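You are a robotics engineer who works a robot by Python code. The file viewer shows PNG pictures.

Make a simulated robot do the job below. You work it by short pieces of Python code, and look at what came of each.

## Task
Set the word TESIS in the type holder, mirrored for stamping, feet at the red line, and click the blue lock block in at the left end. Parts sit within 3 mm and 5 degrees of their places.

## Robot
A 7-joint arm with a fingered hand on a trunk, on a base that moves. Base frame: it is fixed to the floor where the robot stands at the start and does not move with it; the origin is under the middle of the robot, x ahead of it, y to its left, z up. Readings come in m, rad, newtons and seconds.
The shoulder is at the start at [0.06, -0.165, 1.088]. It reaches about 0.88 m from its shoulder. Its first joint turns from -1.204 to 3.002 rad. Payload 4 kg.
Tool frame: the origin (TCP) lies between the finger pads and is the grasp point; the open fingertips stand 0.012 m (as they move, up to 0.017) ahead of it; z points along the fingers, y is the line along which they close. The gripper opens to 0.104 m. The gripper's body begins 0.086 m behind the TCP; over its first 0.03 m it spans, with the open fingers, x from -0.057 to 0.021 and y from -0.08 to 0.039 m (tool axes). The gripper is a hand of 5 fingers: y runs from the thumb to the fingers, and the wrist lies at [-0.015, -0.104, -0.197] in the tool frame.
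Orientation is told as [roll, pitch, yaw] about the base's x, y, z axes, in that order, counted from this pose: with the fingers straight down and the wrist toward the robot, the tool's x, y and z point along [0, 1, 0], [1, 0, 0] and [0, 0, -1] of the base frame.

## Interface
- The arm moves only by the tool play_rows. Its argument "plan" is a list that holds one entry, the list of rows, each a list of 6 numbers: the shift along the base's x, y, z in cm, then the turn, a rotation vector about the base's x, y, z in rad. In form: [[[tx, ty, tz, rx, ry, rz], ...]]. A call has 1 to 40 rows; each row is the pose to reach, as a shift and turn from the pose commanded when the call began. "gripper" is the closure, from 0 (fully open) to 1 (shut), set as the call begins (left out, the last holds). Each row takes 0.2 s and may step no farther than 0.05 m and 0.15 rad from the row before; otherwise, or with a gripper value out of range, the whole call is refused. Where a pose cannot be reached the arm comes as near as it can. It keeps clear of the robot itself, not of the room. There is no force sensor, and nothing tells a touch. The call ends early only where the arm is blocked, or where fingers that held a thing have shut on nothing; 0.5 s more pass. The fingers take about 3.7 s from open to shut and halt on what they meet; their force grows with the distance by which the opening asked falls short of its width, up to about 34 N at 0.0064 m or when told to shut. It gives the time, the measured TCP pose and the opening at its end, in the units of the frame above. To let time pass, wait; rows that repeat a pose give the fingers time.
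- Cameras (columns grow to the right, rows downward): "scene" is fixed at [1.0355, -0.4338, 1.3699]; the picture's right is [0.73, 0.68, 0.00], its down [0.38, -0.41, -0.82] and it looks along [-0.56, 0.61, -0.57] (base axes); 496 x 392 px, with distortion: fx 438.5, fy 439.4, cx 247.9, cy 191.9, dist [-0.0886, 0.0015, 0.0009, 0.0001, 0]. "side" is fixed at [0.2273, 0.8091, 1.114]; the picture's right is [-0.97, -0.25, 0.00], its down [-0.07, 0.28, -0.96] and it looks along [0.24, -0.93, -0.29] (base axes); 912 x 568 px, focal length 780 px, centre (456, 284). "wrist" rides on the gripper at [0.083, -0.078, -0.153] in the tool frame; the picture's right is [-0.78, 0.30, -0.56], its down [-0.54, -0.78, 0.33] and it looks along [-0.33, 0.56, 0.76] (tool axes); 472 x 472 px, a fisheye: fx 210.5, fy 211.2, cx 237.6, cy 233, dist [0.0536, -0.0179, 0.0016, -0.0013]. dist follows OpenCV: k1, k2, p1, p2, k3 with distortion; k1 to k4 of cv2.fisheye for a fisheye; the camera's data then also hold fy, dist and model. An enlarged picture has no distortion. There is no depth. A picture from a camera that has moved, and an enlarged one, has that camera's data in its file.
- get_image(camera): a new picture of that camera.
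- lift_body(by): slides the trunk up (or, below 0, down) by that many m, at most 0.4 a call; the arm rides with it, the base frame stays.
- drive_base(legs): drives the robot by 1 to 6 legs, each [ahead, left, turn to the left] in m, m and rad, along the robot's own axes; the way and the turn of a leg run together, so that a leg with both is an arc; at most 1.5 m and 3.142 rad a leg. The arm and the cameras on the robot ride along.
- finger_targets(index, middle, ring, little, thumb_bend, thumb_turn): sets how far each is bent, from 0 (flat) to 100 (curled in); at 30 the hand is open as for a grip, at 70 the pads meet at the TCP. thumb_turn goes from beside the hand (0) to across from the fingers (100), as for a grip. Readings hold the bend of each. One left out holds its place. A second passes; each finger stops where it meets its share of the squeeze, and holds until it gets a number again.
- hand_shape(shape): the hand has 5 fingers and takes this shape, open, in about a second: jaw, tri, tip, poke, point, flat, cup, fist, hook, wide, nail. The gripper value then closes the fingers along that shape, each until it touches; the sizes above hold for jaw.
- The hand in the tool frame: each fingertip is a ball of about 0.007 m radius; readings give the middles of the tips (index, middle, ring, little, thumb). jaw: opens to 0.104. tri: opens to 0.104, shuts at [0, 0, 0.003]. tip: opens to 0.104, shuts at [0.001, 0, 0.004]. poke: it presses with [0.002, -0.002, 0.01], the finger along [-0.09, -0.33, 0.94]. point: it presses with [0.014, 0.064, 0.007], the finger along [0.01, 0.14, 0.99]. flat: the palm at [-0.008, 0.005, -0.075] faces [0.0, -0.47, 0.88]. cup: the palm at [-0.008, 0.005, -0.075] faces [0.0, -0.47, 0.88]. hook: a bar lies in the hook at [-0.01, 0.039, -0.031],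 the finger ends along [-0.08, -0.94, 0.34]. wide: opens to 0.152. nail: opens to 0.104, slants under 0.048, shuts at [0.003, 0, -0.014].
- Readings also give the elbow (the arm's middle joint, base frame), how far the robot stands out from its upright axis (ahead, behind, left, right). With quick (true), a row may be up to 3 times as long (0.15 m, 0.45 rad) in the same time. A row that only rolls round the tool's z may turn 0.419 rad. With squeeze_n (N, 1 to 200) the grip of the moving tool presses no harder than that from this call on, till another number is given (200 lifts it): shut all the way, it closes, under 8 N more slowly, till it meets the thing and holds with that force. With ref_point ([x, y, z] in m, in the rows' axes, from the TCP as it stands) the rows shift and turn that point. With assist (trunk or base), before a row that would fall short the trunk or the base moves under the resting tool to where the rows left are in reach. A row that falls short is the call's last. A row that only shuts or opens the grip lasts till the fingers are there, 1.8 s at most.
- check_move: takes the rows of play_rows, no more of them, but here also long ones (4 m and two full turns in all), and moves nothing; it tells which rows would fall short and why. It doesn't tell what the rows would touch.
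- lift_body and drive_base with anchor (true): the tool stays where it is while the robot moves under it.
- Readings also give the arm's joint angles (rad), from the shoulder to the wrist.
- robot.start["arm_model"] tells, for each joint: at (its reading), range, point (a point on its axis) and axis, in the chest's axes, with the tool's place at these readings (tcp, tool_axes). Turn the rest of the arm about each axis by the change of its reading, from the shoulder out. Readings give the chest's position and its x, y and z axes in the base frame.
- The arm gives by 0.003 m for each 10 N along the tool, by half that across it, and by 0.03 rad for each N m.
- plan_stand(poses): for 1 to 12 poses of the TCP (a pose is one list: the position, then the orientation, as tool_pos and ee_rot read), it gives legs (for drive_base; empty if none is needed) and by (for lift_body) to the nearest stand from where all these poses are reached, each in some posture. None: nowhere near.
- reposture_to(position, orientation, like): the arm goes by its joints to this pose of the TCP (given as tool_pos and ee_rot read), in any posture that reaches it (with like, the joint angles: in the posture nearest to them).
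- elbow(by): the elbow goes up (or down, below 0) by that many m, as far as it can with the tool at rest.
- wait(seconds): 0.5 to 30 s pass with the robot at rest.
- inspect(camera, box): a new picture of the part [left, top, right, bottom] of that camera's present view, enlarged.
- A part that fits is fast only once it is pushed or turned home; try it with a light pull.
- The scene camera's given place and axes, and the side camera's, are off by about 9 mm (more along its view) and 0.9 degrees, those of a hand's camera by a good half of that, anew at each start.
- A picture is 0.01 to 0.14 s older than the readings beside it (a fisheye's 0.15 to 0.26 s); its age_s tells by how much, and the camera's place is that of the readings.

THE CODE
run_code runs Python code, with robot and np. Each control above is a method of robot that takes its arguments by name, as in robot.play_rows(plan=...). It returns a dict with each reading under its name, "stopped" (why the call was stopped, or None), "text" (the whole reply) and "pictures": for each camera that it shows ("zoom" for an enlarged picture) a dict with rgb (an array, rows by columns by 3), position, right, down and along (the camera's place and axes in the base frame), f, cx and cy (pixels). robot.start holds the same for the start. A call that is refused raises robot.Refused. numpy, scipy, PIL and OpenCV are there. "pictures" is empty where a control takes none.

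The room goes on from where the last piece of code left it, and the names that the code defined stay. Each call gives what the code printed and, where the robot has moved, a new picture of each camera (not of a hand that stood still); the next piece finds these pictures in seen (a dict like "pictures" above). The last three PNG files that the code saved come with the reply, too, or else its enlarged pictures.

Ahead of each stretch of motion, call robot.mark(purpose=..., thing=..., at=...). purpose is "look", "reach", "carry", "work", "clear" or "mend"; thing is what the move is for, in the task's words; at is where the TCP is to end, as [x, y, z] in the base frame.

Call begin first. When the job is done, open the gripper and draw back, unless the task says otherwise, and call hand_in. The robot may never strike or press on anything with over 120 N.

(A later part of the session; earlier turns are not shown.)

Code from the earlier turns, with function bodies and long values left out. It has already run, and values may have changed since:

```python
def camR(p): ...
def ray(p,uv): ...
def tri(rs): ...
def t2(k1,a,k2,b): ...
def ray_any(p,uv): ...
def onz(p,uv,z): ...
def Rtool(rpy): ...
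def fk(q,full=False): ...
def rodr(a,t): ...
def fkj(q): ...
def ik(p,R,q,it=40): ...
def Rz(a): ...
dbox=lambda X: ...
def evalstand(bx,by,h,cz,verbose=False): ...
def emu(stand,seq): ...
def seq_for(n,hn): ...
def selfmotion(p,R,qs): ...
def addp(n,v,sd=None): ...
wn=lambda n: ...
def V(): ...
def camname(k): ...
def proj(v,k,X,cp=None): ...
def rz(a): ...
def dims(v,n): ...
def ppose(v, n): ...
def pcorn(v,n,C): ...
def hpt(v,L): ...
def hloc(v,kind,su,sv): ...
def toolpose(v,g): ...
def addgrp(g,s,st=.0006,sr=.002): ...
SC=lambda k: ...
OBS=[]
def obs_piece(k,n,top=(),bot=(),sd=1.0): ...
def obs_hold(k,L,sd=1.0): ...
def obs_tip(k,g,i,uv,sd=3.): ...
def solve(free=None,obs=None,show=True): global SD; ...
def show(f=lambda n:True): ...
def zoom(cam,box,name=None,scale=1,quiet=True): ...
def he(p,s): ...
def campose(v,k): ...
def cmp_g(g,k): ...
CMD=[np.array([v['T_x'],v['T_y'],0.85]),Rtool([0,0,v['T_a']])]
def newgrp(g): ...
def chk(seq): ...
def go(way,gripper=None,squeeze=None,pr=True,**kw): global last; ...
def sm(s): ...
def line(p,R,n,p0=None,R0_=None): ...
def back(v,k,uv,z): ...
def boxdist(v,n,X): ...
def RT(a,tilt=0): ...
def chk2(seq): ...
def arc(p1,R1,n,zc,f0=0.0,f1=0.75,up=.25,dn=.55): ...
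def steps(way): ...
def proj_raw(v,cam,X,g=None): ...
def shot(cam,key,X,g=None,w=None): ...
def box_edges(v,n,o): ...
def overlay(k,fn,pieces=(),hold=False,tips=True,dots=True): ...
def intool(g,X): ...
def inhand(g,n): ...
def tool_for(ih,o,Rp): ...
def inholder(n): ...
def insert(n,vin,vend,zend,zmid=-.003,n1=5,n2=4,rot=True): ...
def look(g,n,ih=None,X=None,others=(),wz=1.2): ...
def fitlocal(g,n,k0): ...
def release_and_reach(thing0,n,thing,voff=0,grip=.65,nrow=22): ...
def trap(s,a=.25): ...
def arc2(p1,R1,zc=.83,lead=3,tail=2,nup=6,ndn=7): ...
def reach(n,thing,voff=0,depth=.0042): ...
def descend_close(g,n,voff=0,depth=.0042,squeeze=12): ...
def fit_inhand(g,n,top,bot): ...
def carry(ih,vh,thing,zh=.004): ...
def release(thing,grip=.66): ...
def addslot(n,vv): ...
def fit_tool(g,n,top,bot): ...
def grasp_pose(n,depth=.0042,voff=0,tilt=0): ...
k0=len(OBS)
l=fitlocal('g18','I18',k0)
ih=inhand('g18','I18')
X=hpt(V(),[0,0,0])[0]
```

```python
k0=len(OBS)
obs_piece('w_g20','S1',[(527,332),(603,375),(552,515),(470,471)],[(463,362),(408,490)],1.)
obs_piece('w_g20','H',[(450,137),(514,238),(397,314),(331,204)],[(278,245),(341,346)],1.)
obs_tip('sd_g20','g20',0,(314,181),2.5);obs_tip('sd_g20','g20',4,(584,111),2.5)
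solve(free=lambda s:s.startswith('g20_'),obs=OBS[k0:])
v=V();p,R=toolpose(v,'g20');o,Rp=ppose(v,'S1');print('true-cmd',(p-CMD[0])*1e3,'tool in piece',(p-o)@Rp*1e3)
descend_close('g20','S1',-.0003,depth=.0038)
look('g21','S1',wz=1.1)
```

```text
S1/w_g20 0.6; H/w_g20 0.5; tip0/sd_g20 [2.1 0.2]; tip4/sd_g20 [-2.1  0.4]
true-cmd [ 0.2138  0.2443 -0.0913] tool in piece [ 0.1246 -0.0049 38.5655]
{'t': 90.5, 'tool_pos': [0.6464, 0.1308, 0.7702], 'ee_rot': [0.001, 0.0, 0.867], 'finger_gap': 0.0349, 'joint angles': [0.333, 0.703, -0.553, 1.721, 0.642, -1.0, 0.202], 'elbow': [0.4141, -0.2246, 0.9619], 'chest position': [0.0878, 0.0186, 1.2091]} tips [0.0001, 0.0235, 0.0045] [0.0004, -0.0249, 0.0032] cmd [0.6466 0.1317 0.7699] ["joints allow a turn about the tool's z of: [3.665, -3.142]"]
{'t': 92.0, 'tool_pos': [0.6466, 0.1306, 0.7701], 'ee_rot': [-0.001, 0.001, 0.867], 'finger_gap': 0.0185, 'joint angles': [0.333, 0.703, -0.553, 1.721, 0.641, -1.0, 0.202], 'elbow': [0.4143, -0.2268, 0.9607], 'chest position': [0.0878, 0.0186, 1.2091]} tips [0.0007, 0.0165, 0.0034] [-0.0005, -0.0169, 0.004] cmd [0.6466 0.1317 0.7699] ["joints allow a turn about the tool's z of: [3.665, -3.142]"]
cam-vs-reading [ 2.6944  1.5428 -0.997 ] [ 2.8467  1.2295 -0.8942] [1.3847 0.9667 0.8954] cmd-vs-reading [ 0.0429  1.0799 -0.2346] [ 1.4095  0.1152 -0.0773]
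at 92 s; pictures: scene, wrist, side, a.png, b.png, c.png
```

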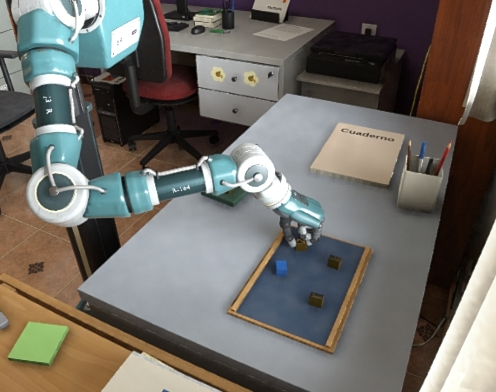

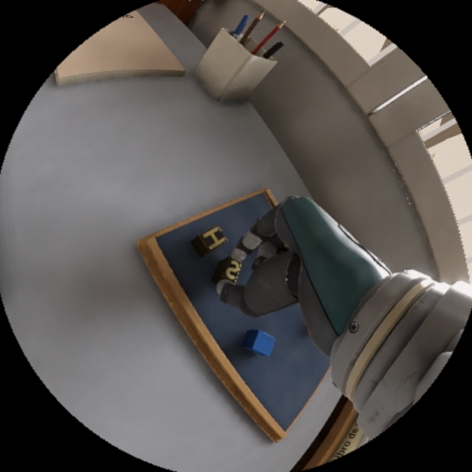

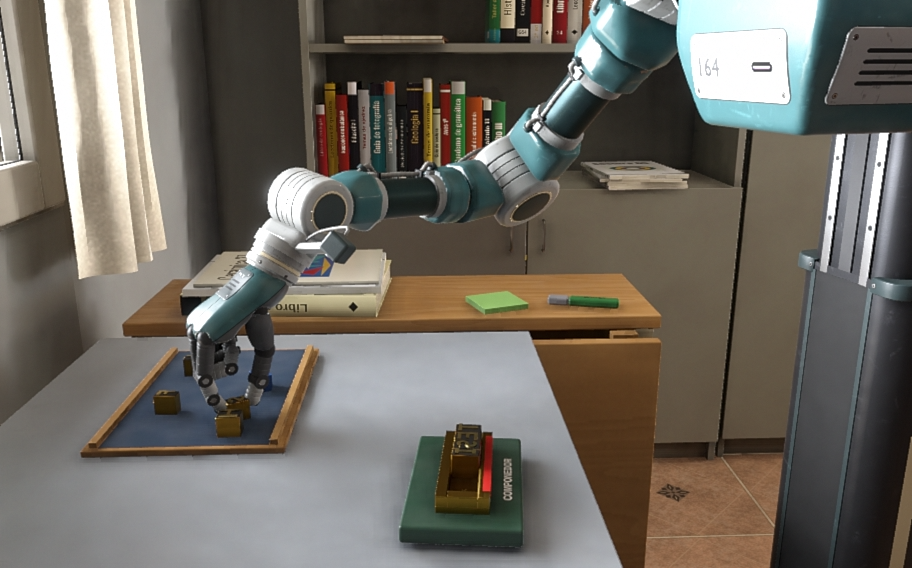

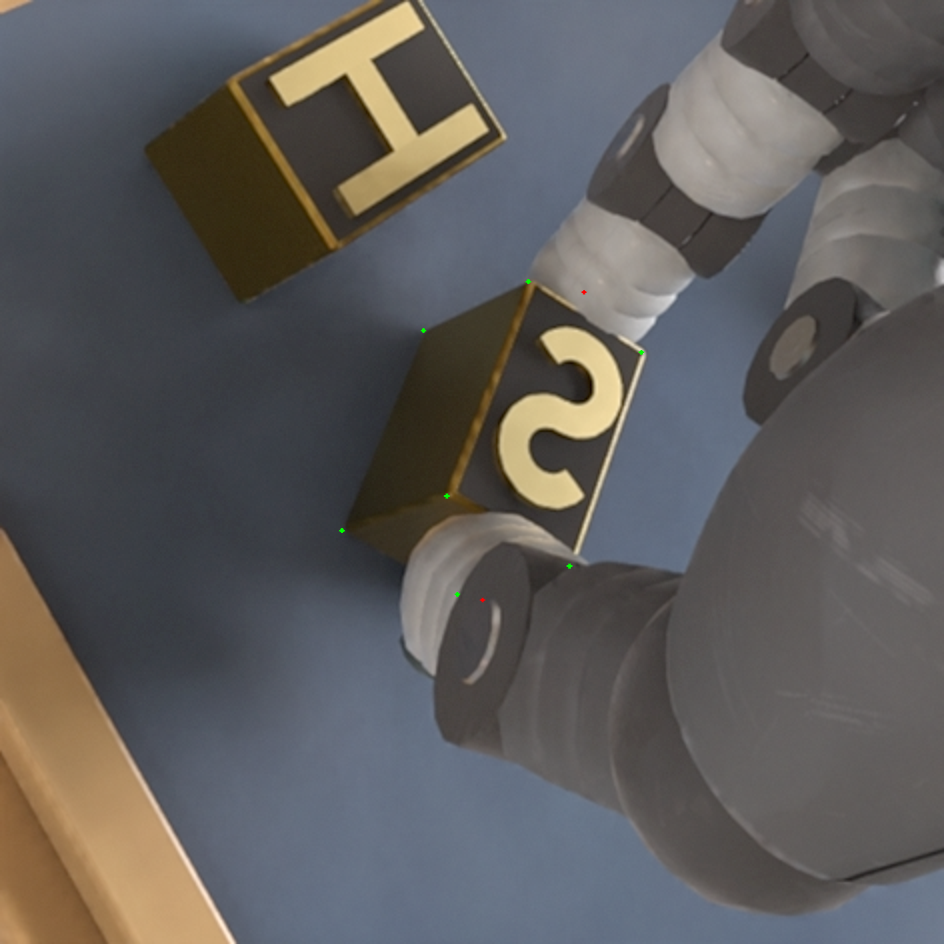

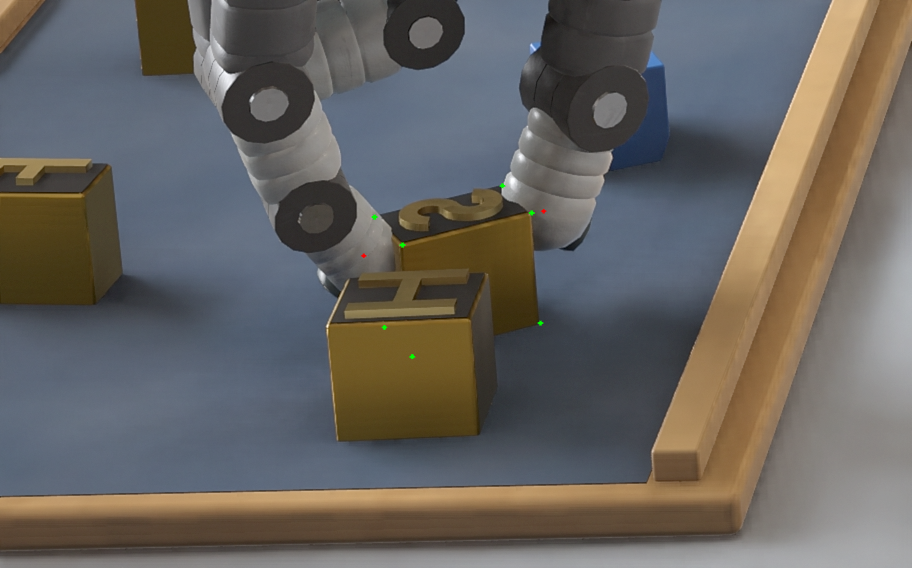

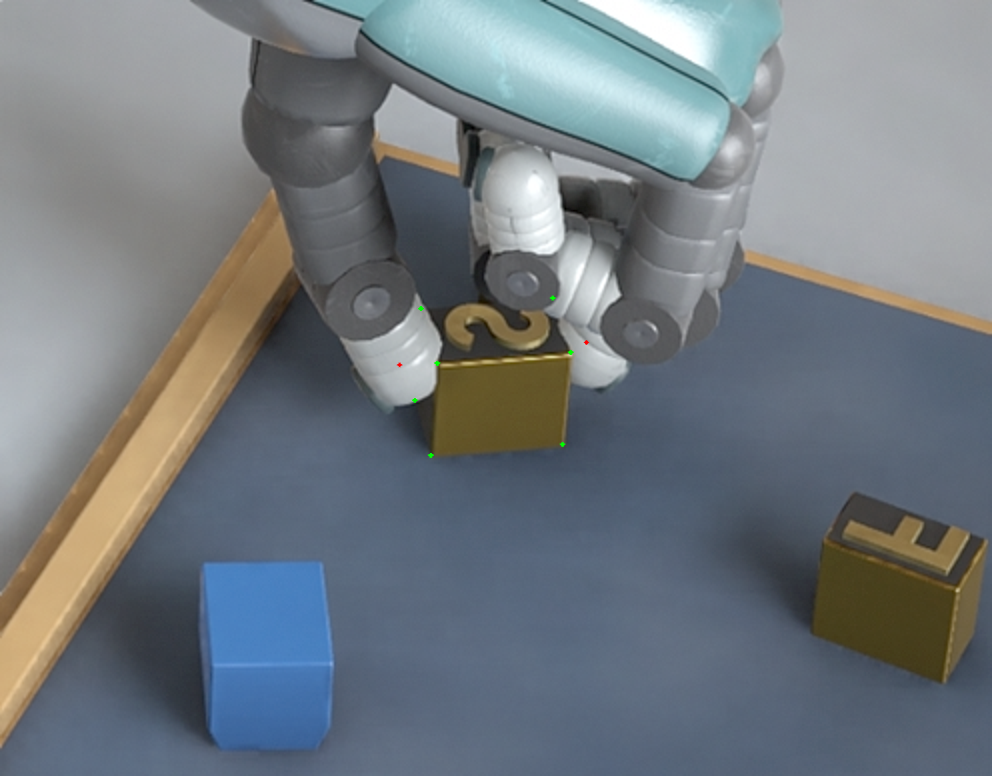

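```python
ih=fit_inhand('g21','S1',[(531,281),(644,352),(450,495)],[(425,331),(344,531)])
carry(ih,.0228,'second type S',zh=.0035)
look('g22','S22',ih,others=['I@2'],wz=1.5);inholder('S22')
```

```text
S1/w_g21 0.2
(array([0.0013, 0.0003, 0.0209]), array([[-0.0005,  1.    , -0.0002],
       [ 1.    ,  0.0005, -0.0007],
       [-0.0007, -0.0002, -1.    ]]))
16 (np.float64(0.035923114531602664), 0.08215122539634201) every row is in reach
{'t': 95.5, 'tool_pos': [0.3697, 0.2324, 0.801], 'ee_rot': [-0.001, 0.003, 0.189], 'finger_gap': 0.0181, 'joint angles': [0.134, 0.154, -1.019, 2.101, -0.454, -1.864, 1.187], 'elbow': [0.2851, -0.0966, 0.8718], 'chest position': [0.0854, 0.0199, 1.2072]} tips [0.0007, 0.0165, 0.0034] [-0.0005, -0.0169, 0.004] cmd [0.3712 0.2322 0.8007] ["joints allow a turn about the tool's z of: [0.524, -5.236]"]
cam-vs-reading [-0.3249 -0.3888 -0.5412] [-0.0376 -0.4339 -0.3492] [-1.1539  2.949   2.4202] cmd-vs-reading [ 1.4748 -0.1568 -0.2569] [ 1.2259 -2.1364  0.1744]
S22 in holder mm [-1.6036 23.06    3.5763] rot deg [-0.0628  0.2226  0.0592]
at 96 s; pictures: scene, wrist, side, a.png, b.png, c.png
```

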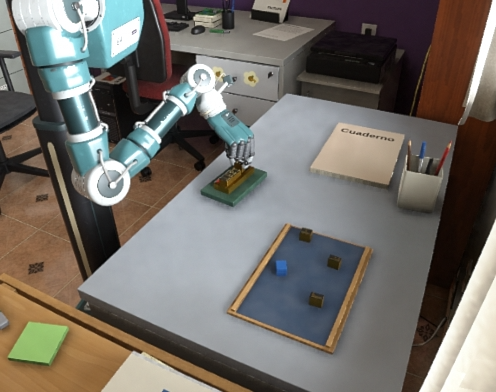

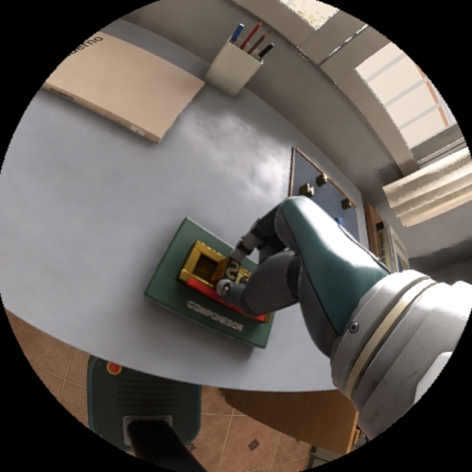

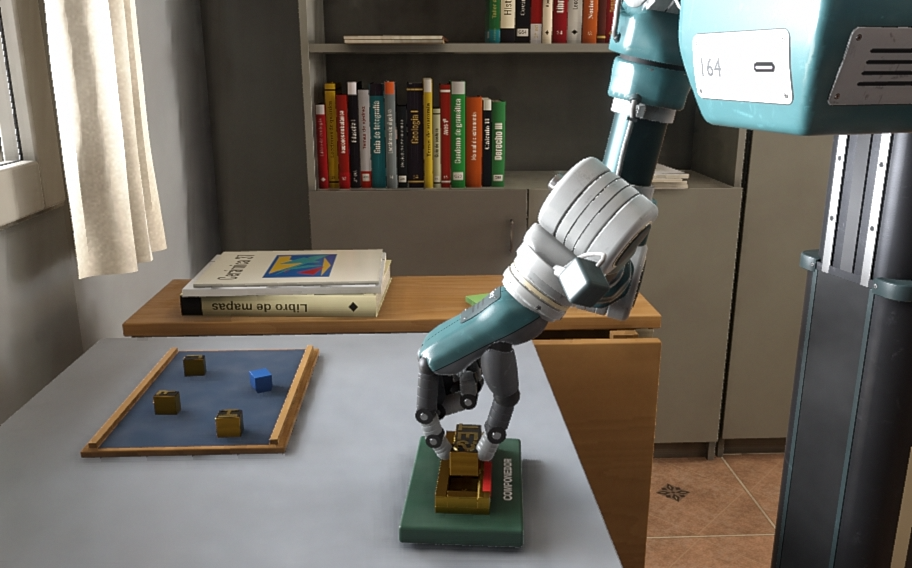

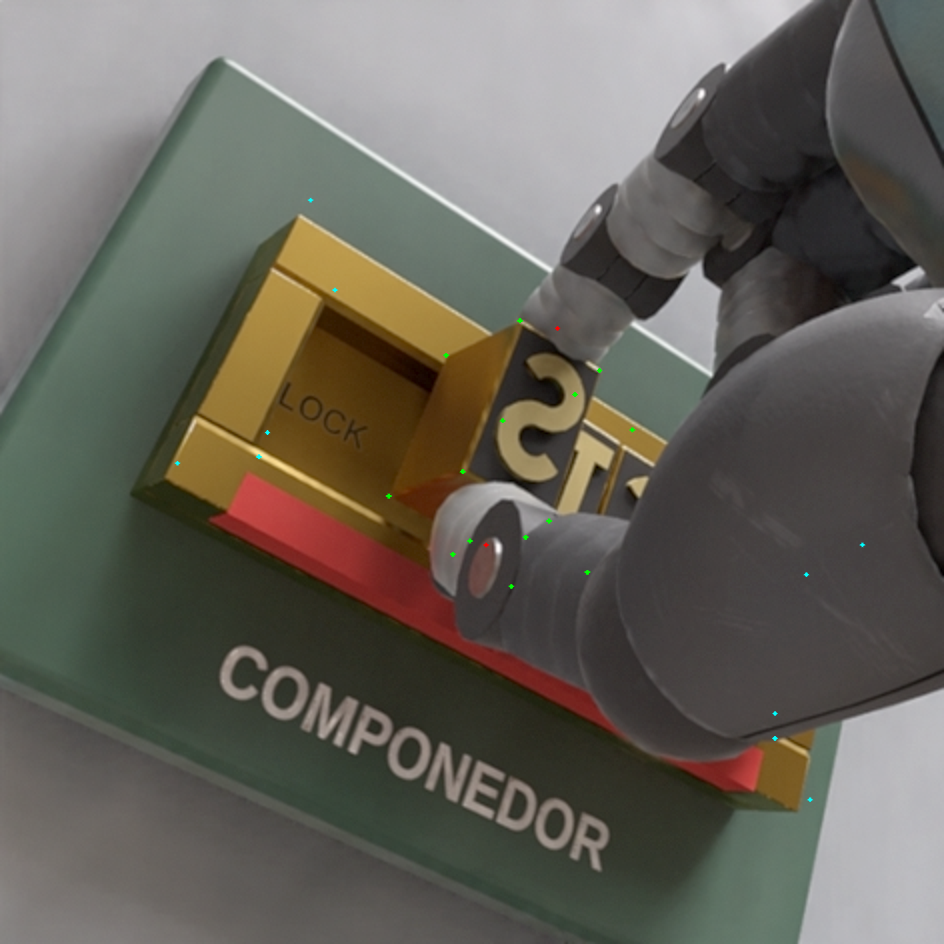

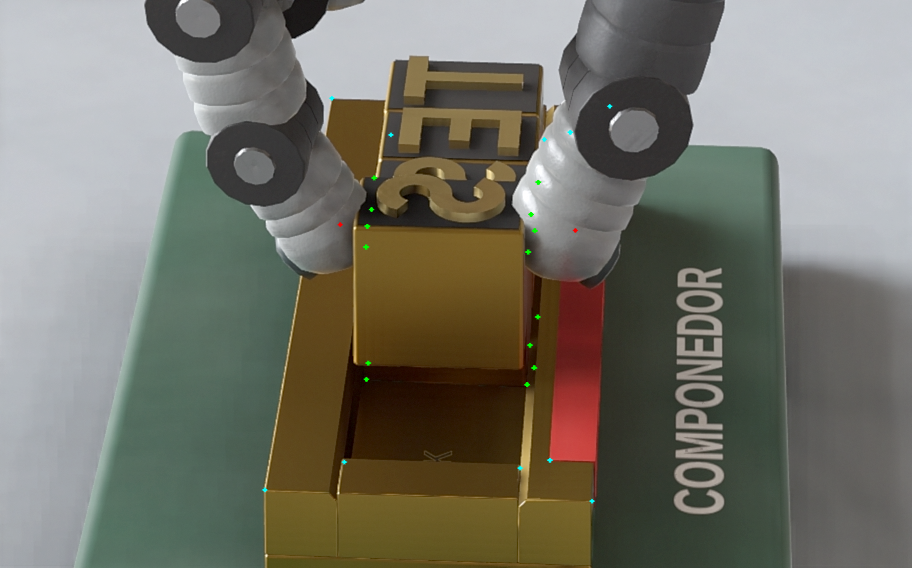

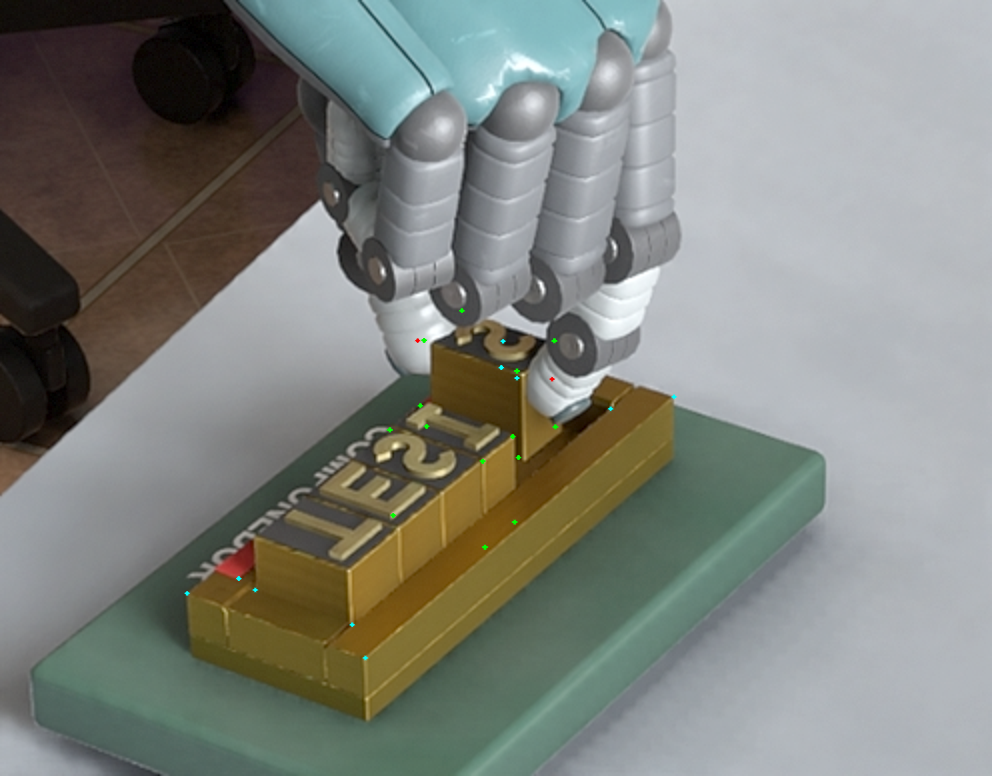

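```python
k0=len(OBS)
obs_hold('w_g22',[('o',1,1,(300,214)),('et',1,1,(321,297)),('ri',0,1,(247,472)),('ro',0,1,(227,511)),('o',-1,1,(164,480)),('ro',0,-1,(755,791)),('o',-1,-1,(798,812))],1.)
obs_piece('w_g22','S22',[(522,321),(601,370),(468,474)],[(448,355),(393,497)],.8)
obs_piece('sd_g22','S22',[(361,178),(354,226),(522,230)],[(354,364),(522,369)],1.2)
obs_piece('sc_g22','S22',[(431,343),(524,373)],[(526,461)],.8)
l=fitlocal('g22','S22',k0);ih=inhand('g22','S22');print(ih)
assert abs(l[0])<.002 and .0205<l[1]<.026
r=go(insert('S22',.022,.0191,-.0092,zmid=-.003,n1=4,n2=4))
look('g23','S23',ih,others=['I@2']);inholder('S23')
```

```text
hold/w_g22 1.8; S22/w_g22 1.2; S22/sd_g22 1.5; S22/sc_g22 0.6
S22 in holder mm [ 0.5407 22.4392  3.4098] rot deg [-0.2684 -0.0524  0.7129]
(array([0.0009, 0.0004, 0.0214]), array([[ 0.011 ,  0.9999,  0.0026],
       [ 0.9999, -0.011 , -0.005 ],
       [-0.005 ,  0.0027, -1.    ]]))
{'t': 97.3, 'tool_pos': [0.3704, 0.2285, 0.7883], 'ee_rot': [0.006, -0.002, 0.178], 'finger_gap': 0.0181, 'joint angles': [0.112, 0.171, -1.019, 2.084, -0.464, -1.824, 1.216], 'elbow': [0.2815, -0.1029, 0.8754], 'chest position': [0.0853, 0.02, 1.2072]} tips [0.0007, 0.0165, 0.0034] [-0.0005, -0.0169, 0.004] cmd [0.3713 0.2288 0.7881] ["joints allow a turn about the tool's z of: [0.524, -5.236]"]
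cam-vs-reading [ 2.1924 -0.6026  0.7752] [ 2.2765 -0.4501  0.7583] [-0.9512  0.516  -0.0769] cmd-vs-reading [ 0.8933  0.2772 -0.1704] [-2.1314  3.2884 -1.2617]
S23 in holder mm [-0.4673 18.6484 -9.1447] rot deg [ 0.1651 -0.3862  0.0142]
at 97 s; pictures: scene, wrist, side, a.png, b.png, c.png
```

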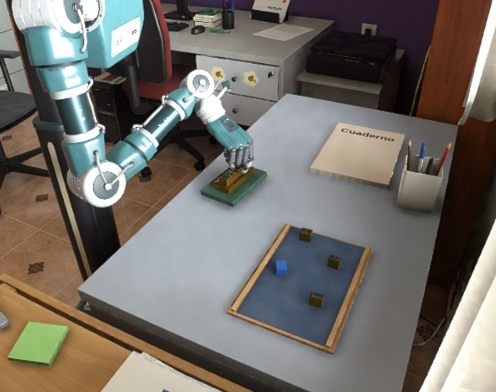

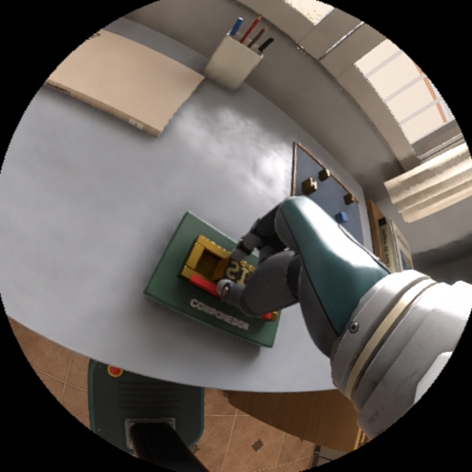

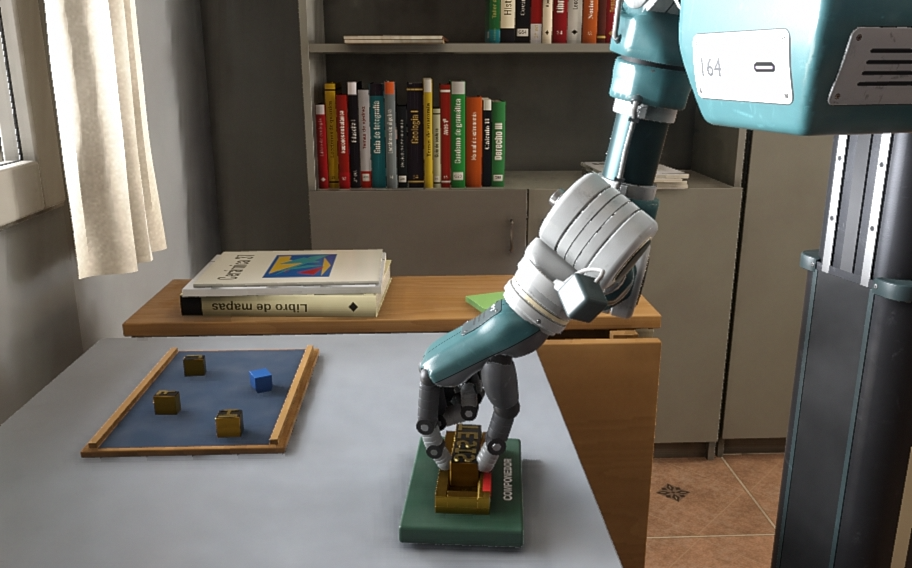

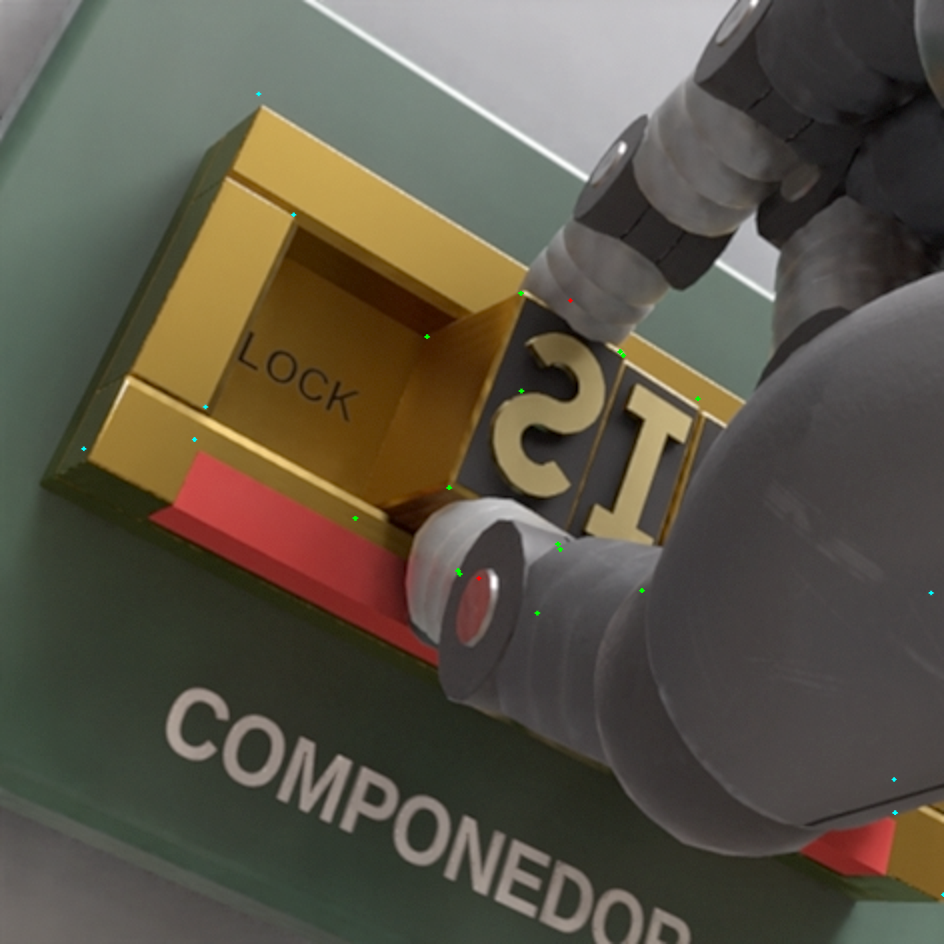

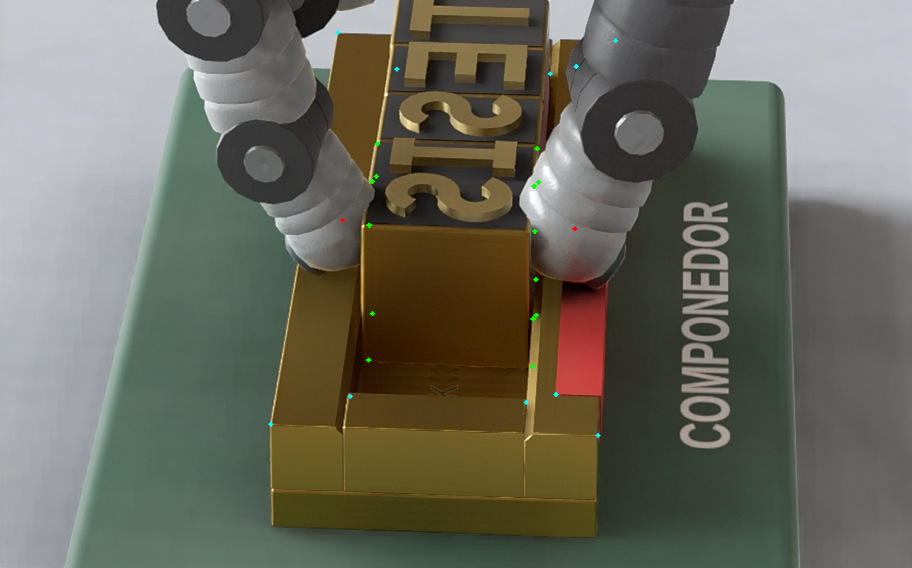

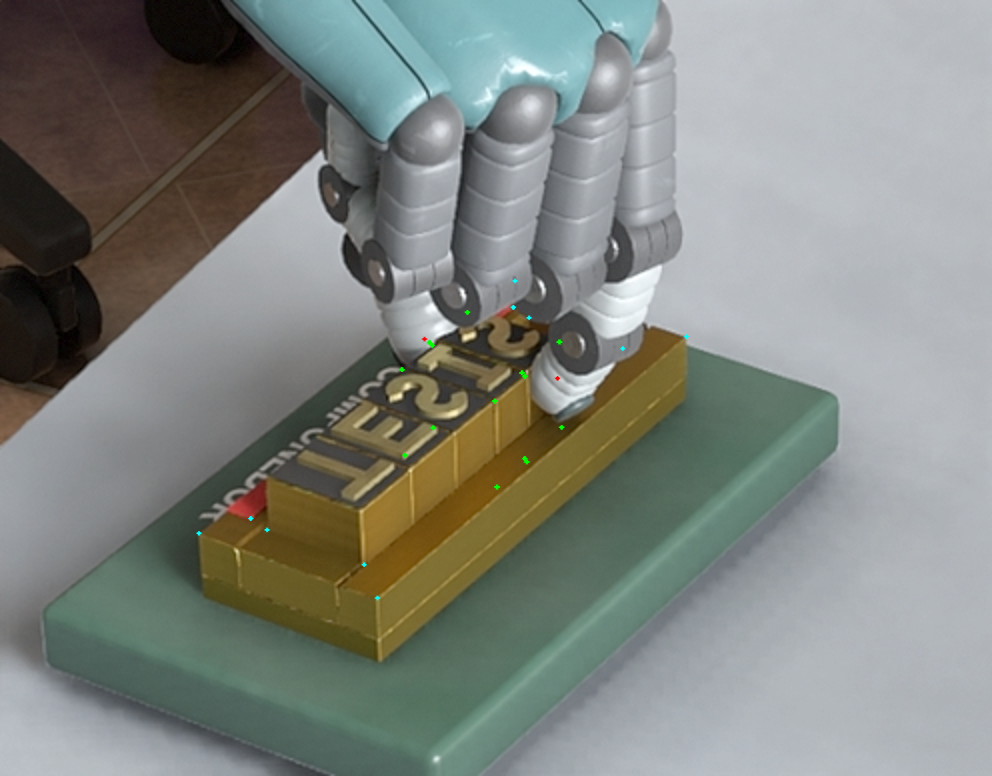

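```python
release('second type S')
reach('B','blue lock block',depth=.003)
look('g24','B',wz=1.2)
addslot('S@3',.0191)
X=hpt(V(),[0,0.005,0])[0];shot('side','sd_h24',X);shot('scene','sc_h24',X)
overlay('sd_h24','c.png',['T@2','E@2','S@2','I@2','S@3'],True)
```

```text
{'t': 99.0, 'tool_pos': [0.3706, 0.2281, 0.7884], 'ee_rot': [0.006, -0.002, 0.178], 'finger_gap': 0.033, 'joint angles': [0.112, 0.171, -1.019, 2.086, -0.464, -1.826, 1.216], 'elbow': [0.2815, -0.1029, 0.8754], 'chest position': [0.0853, 0.0198, 1.2072]} tips [0.0005, 0.0248, 0.0044] [-0.0003, -0.0264, 0.0025] cmd [0.3713 0.2288 0.7881] ["joints allow a turn about the tool's z of: [0.524, -5.236]"]
17 (np.float64(0.038112589313786124), 0.10868488361197215) every row is in reach
{'t': 102.8, 'tool_pos': [0.6614, 0.0535, 0.7866], 'ee_rot': [0.002, 0.002, -0.801], 'finger_gap': 0.033, 'joint angles': [0.309, 0.267, -0.283, 1.679, -0.325, -1.868, 1.428], 'elbow': [0.3646, -0.1083, 0.9014], 'chest position': [0.0879, 0.02, 1.2087]} tips [0.0005, 0.0248, 0.0044] [-0.0003, -0.0264, 0.0025] cmd [0.6608 0.0535 0.7864] ["joints allow a turn about the tool's z of: [2.269, -4.712]"]
cam-vs-reading [-1.7052 -0.3886 -0.2256] [-1.4311 -0.6779 -0.0218] [ 1.8737  1.4613 -0.4457] cmd-vs-reading [-0.6101  0.049  -0.2176] [-2.8281  0.0447 -0.4164]
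at 103 s; pictures: scene, wrist, side, a.png, b.png, c.png
```

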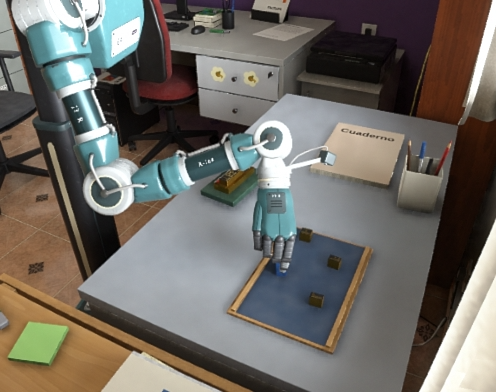

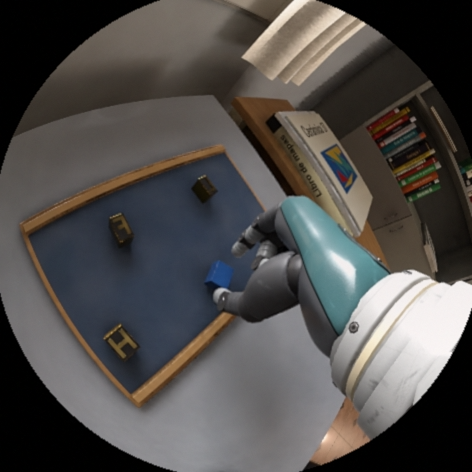

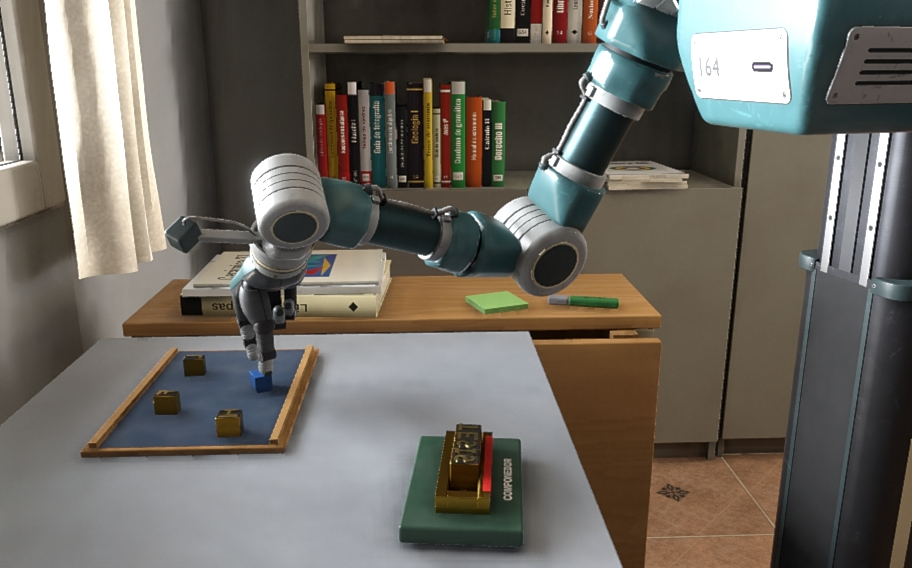

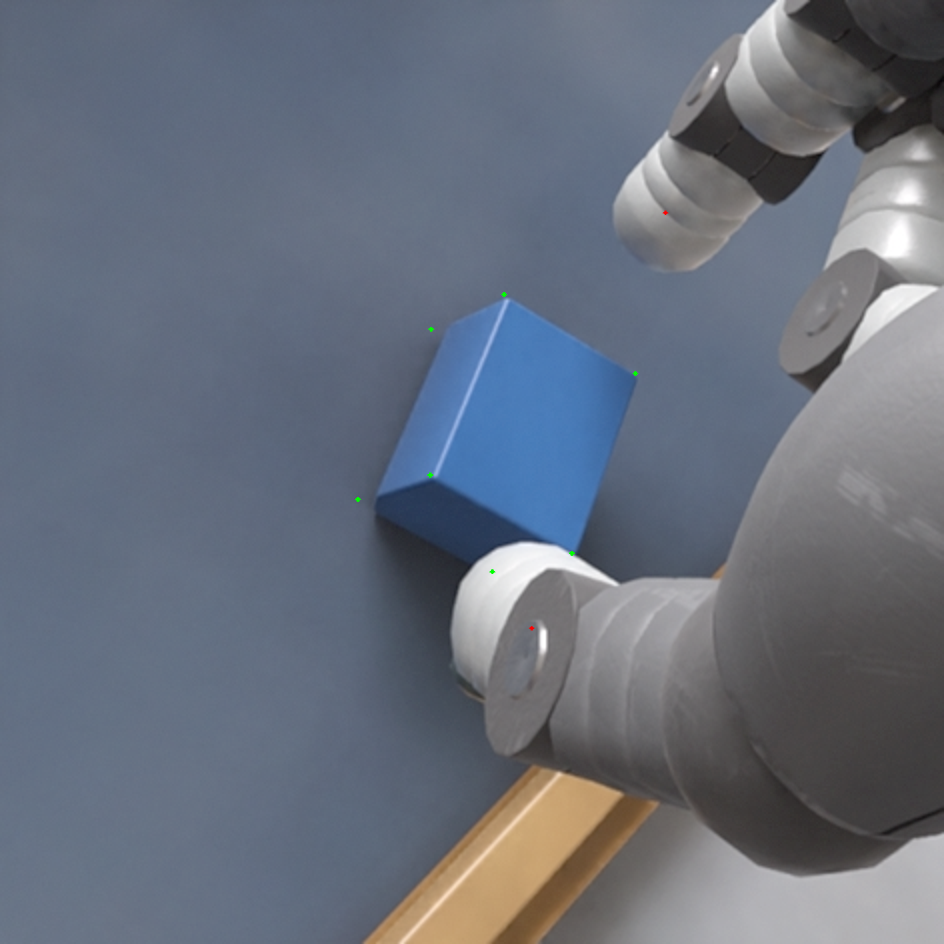

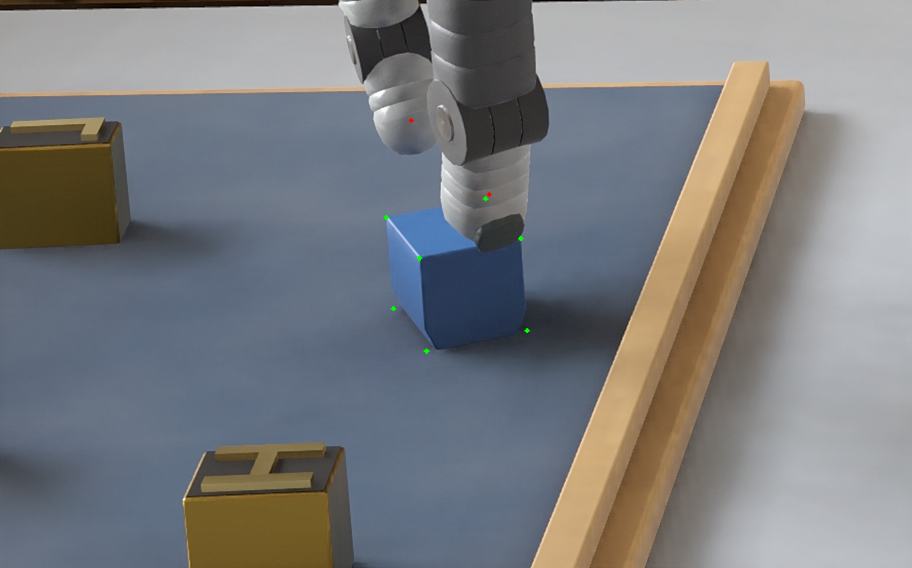

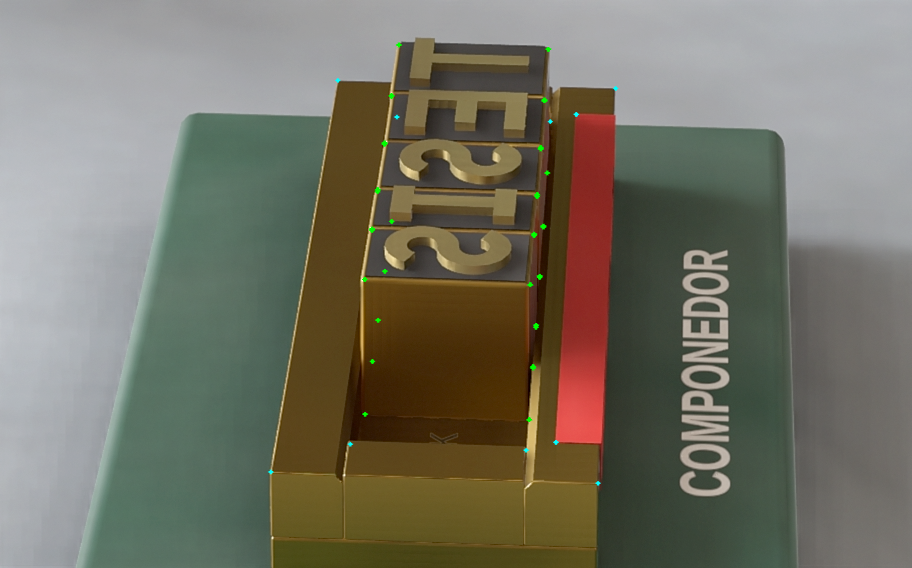

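```python
k0=len(OBS)
obs_piece('w_g24','B',[(507,297),(637,376),(575,555),(434,478)],[],1.)
obs_tip('sd_g24','g24',0,(408,121),2.5);obs_tip('sd_g24','g24',4,(485,198),2.5)
solve(free=lambda s:s.startswith('g24_'),obs=OBS[k0:])
v=V();p,R=toolpose(v,'g24');o,Rp=ppose(v,'B');print('true-cmd',(p-CMD[0])*1e3,'tool in piece',(p-o)@Rp*1e3)
descend_close('g24','B',-.0002,depth=.0022)
look('g25','B',wz=1.1)
```

```text
B/w_g24 0.3; tip0/sd_g24 [1.1 0.3]; tip4/sd_g24 [ 2.  -2.7]
true-cmd [ 0.3659 -0.0646  0.0463] tool in piece [ 0.1009  0.2179 37.7114]
{'t': 104.1, 'tool_pos': [0.6602, 0.0527, 0.7691], 'ee_rot': [0.002, 0.004, -0.803], 'finger_gap': 0.033, 'joint angles': [0.29, 0.26, -0.284, 1.646, -0.332, -1.824, 1.449], 'elbow': [0.3563, -0.1084, 0.8966], 'chest position': [0.0878, 0.02, 1.2087]} tips [0.0005, 0.0248, 0.0044] [-0.0003, -0.0264, 0.0025] cmd [0.6603 0.0535 0.7691] ["joints allow a turn about the tool's z of: [2.269, -4.712]"]
{'t': 105.6, 'tool_pos': [0.6601, 0.0527, 0.7691], 'ee_rot': [0.001, 0.003, -0.801], 'finger_gap': 0.0202, 'joint angles': [0.29, 0.26, -0.284, 1.646, -0.332, -1.824, 1.449], 'elbow': [0.3563, -0.1084, 0.8966], 'chest position': [0.0878, 0.02, 1.2087]} tips [-0.0007, 0.0162, 0.0037] [0.0, -0.0165, 0.0028] cmd [0.6603 0.0535 0.7691] ["joints allow a turn about the tool's z of: [2.269, -4.712]"]
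cam-vs-reading [-0.2029  1.9427 -0.4565] [-0.3471  1.6254 -0.216 ] [2.1225 0.0101 1.2857] cmd-vs-reading [0.1803 0.7744 0.0361] [-2.8504 -1.3693 -0.4169]
at 106 s; pictures: scene, wrist, side, a.png, b.png, c.png
```

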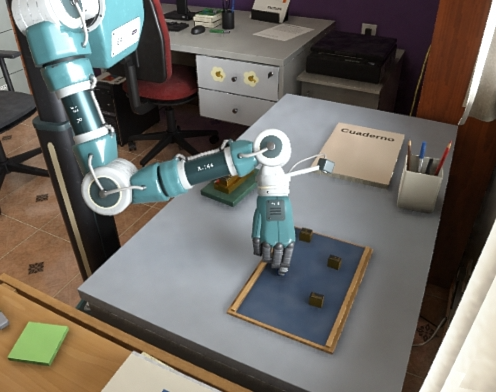

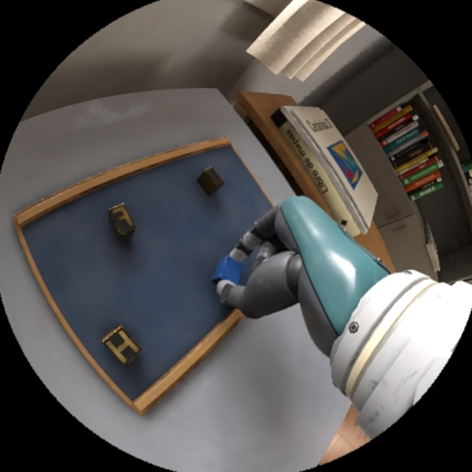

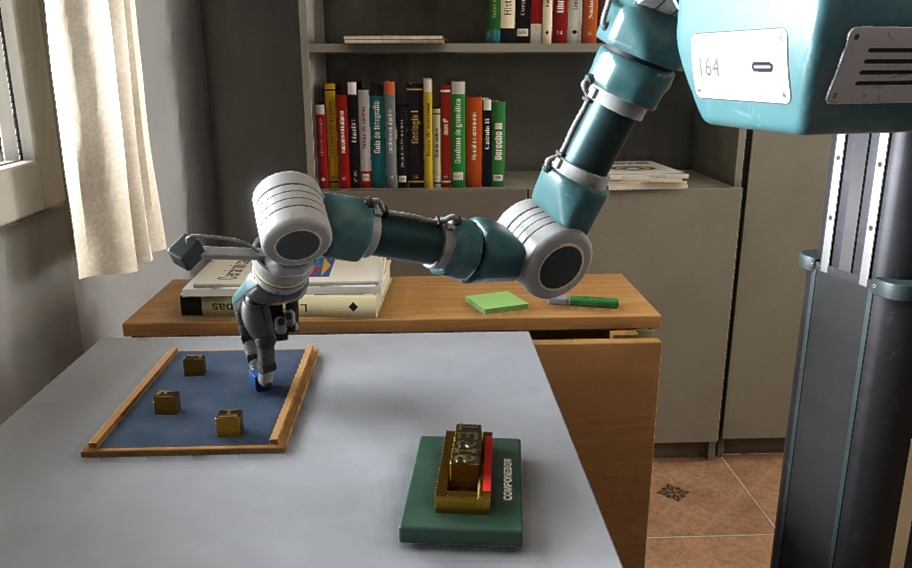

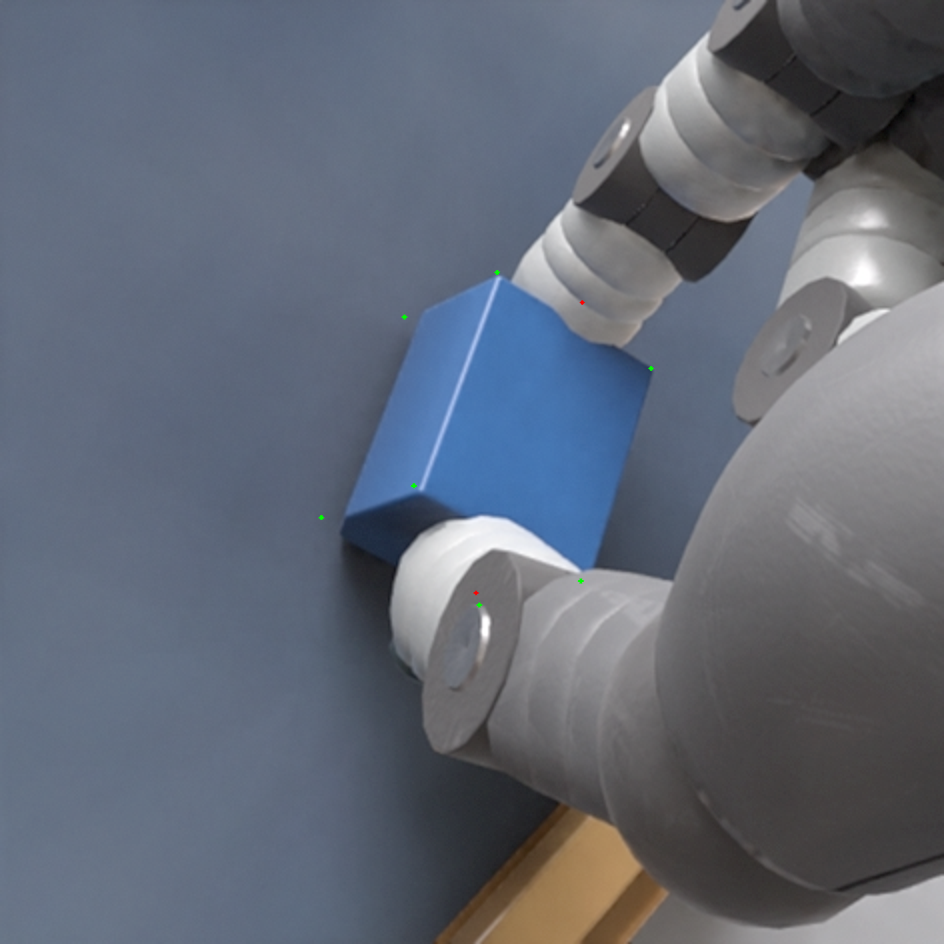

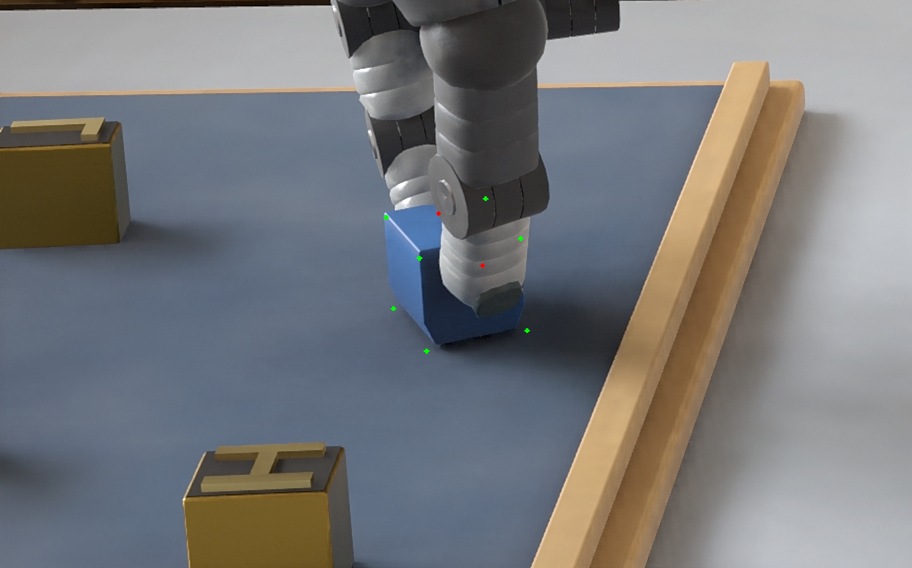

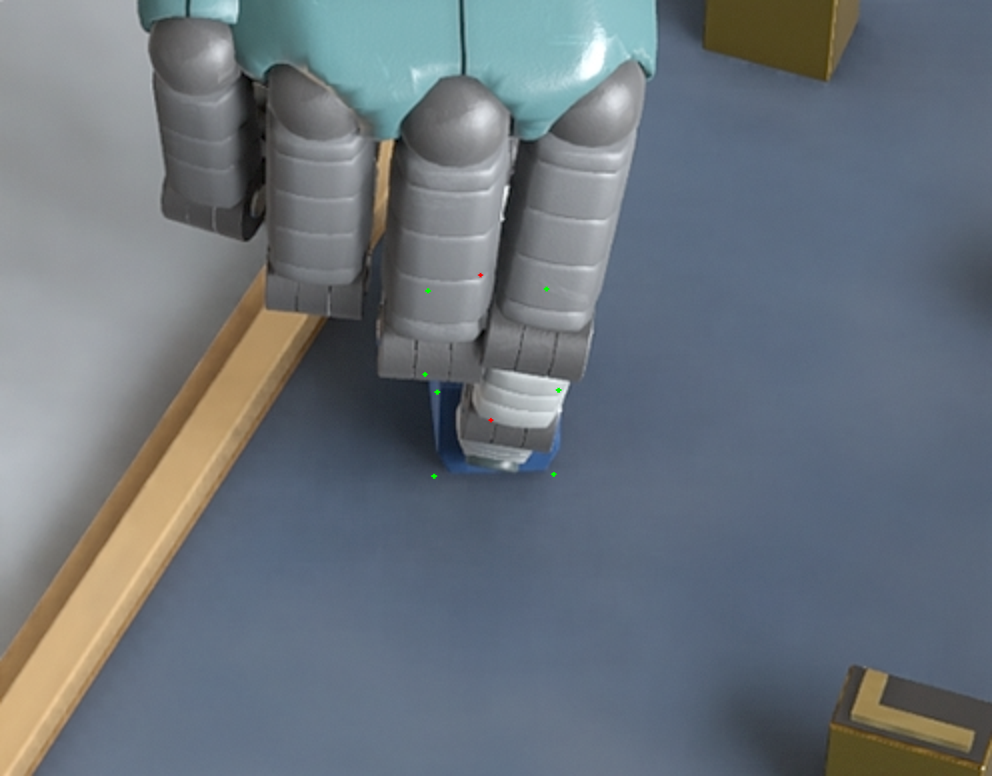

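```python
ih=fit_inhand('g25','B',[(499,275),(652,371),(420,492)],[])
carry(ih,.0398,'blue lock block',zh=.0035)
look('g26','B26',ih,others=['S@3'],wz=1.5);inholder('B26')
```

```text
B/w_g25 0.9
(array([0.0003, 0.0005, 0.0202]), array([[-0.0008,  1.    ,  0.0017],
       [ 1.    ,  0.0008, -0.0037],
       [-0.0037,  0.0017, -1.    ]]))
18 (np.float64(0.03618240400024798), 0.10162781971372767) every row is in reach
{'t': 109.7, 'tool_pos': [0.3683, 0.2495, 0.7995], 'ee_rot': [0.0, 0.003, 0.191], 'finger_gap': 0.02, 'joint angles': [0.126, 0.091, -1.002, 2.051, -0.489, -1.843, 1.157], 'elbow': [0.2712, -0.0794, 0.8713], 'chest position': [0.0858, 0.0183, 1.2093]} tips [-0.0007, 0.0162, 0.0037] [0.0, -0.0165, 0.0028] cmd [0.3677 0.2499 0.8001] ["joints allow a turn about the tool's z of: [0.524, -5.061]"]
cam-vs-reading [-0.2013 -1.0301  0.6385] [-0.1319 -1.0007  0.6673] [-1.6609  1.5303  2.4476] cmd-vs-reading [-0.6452  0.3943  0.5973] [ 1.5255  0.9937 -1.5572]
B26 in holder mm [ 0.4131 38.8589  3.1631] rot deg [-0.135   0.0124  0.1594]
at 110 s; pictures: scene, wrist, side, a.png, b.png, c.png
```

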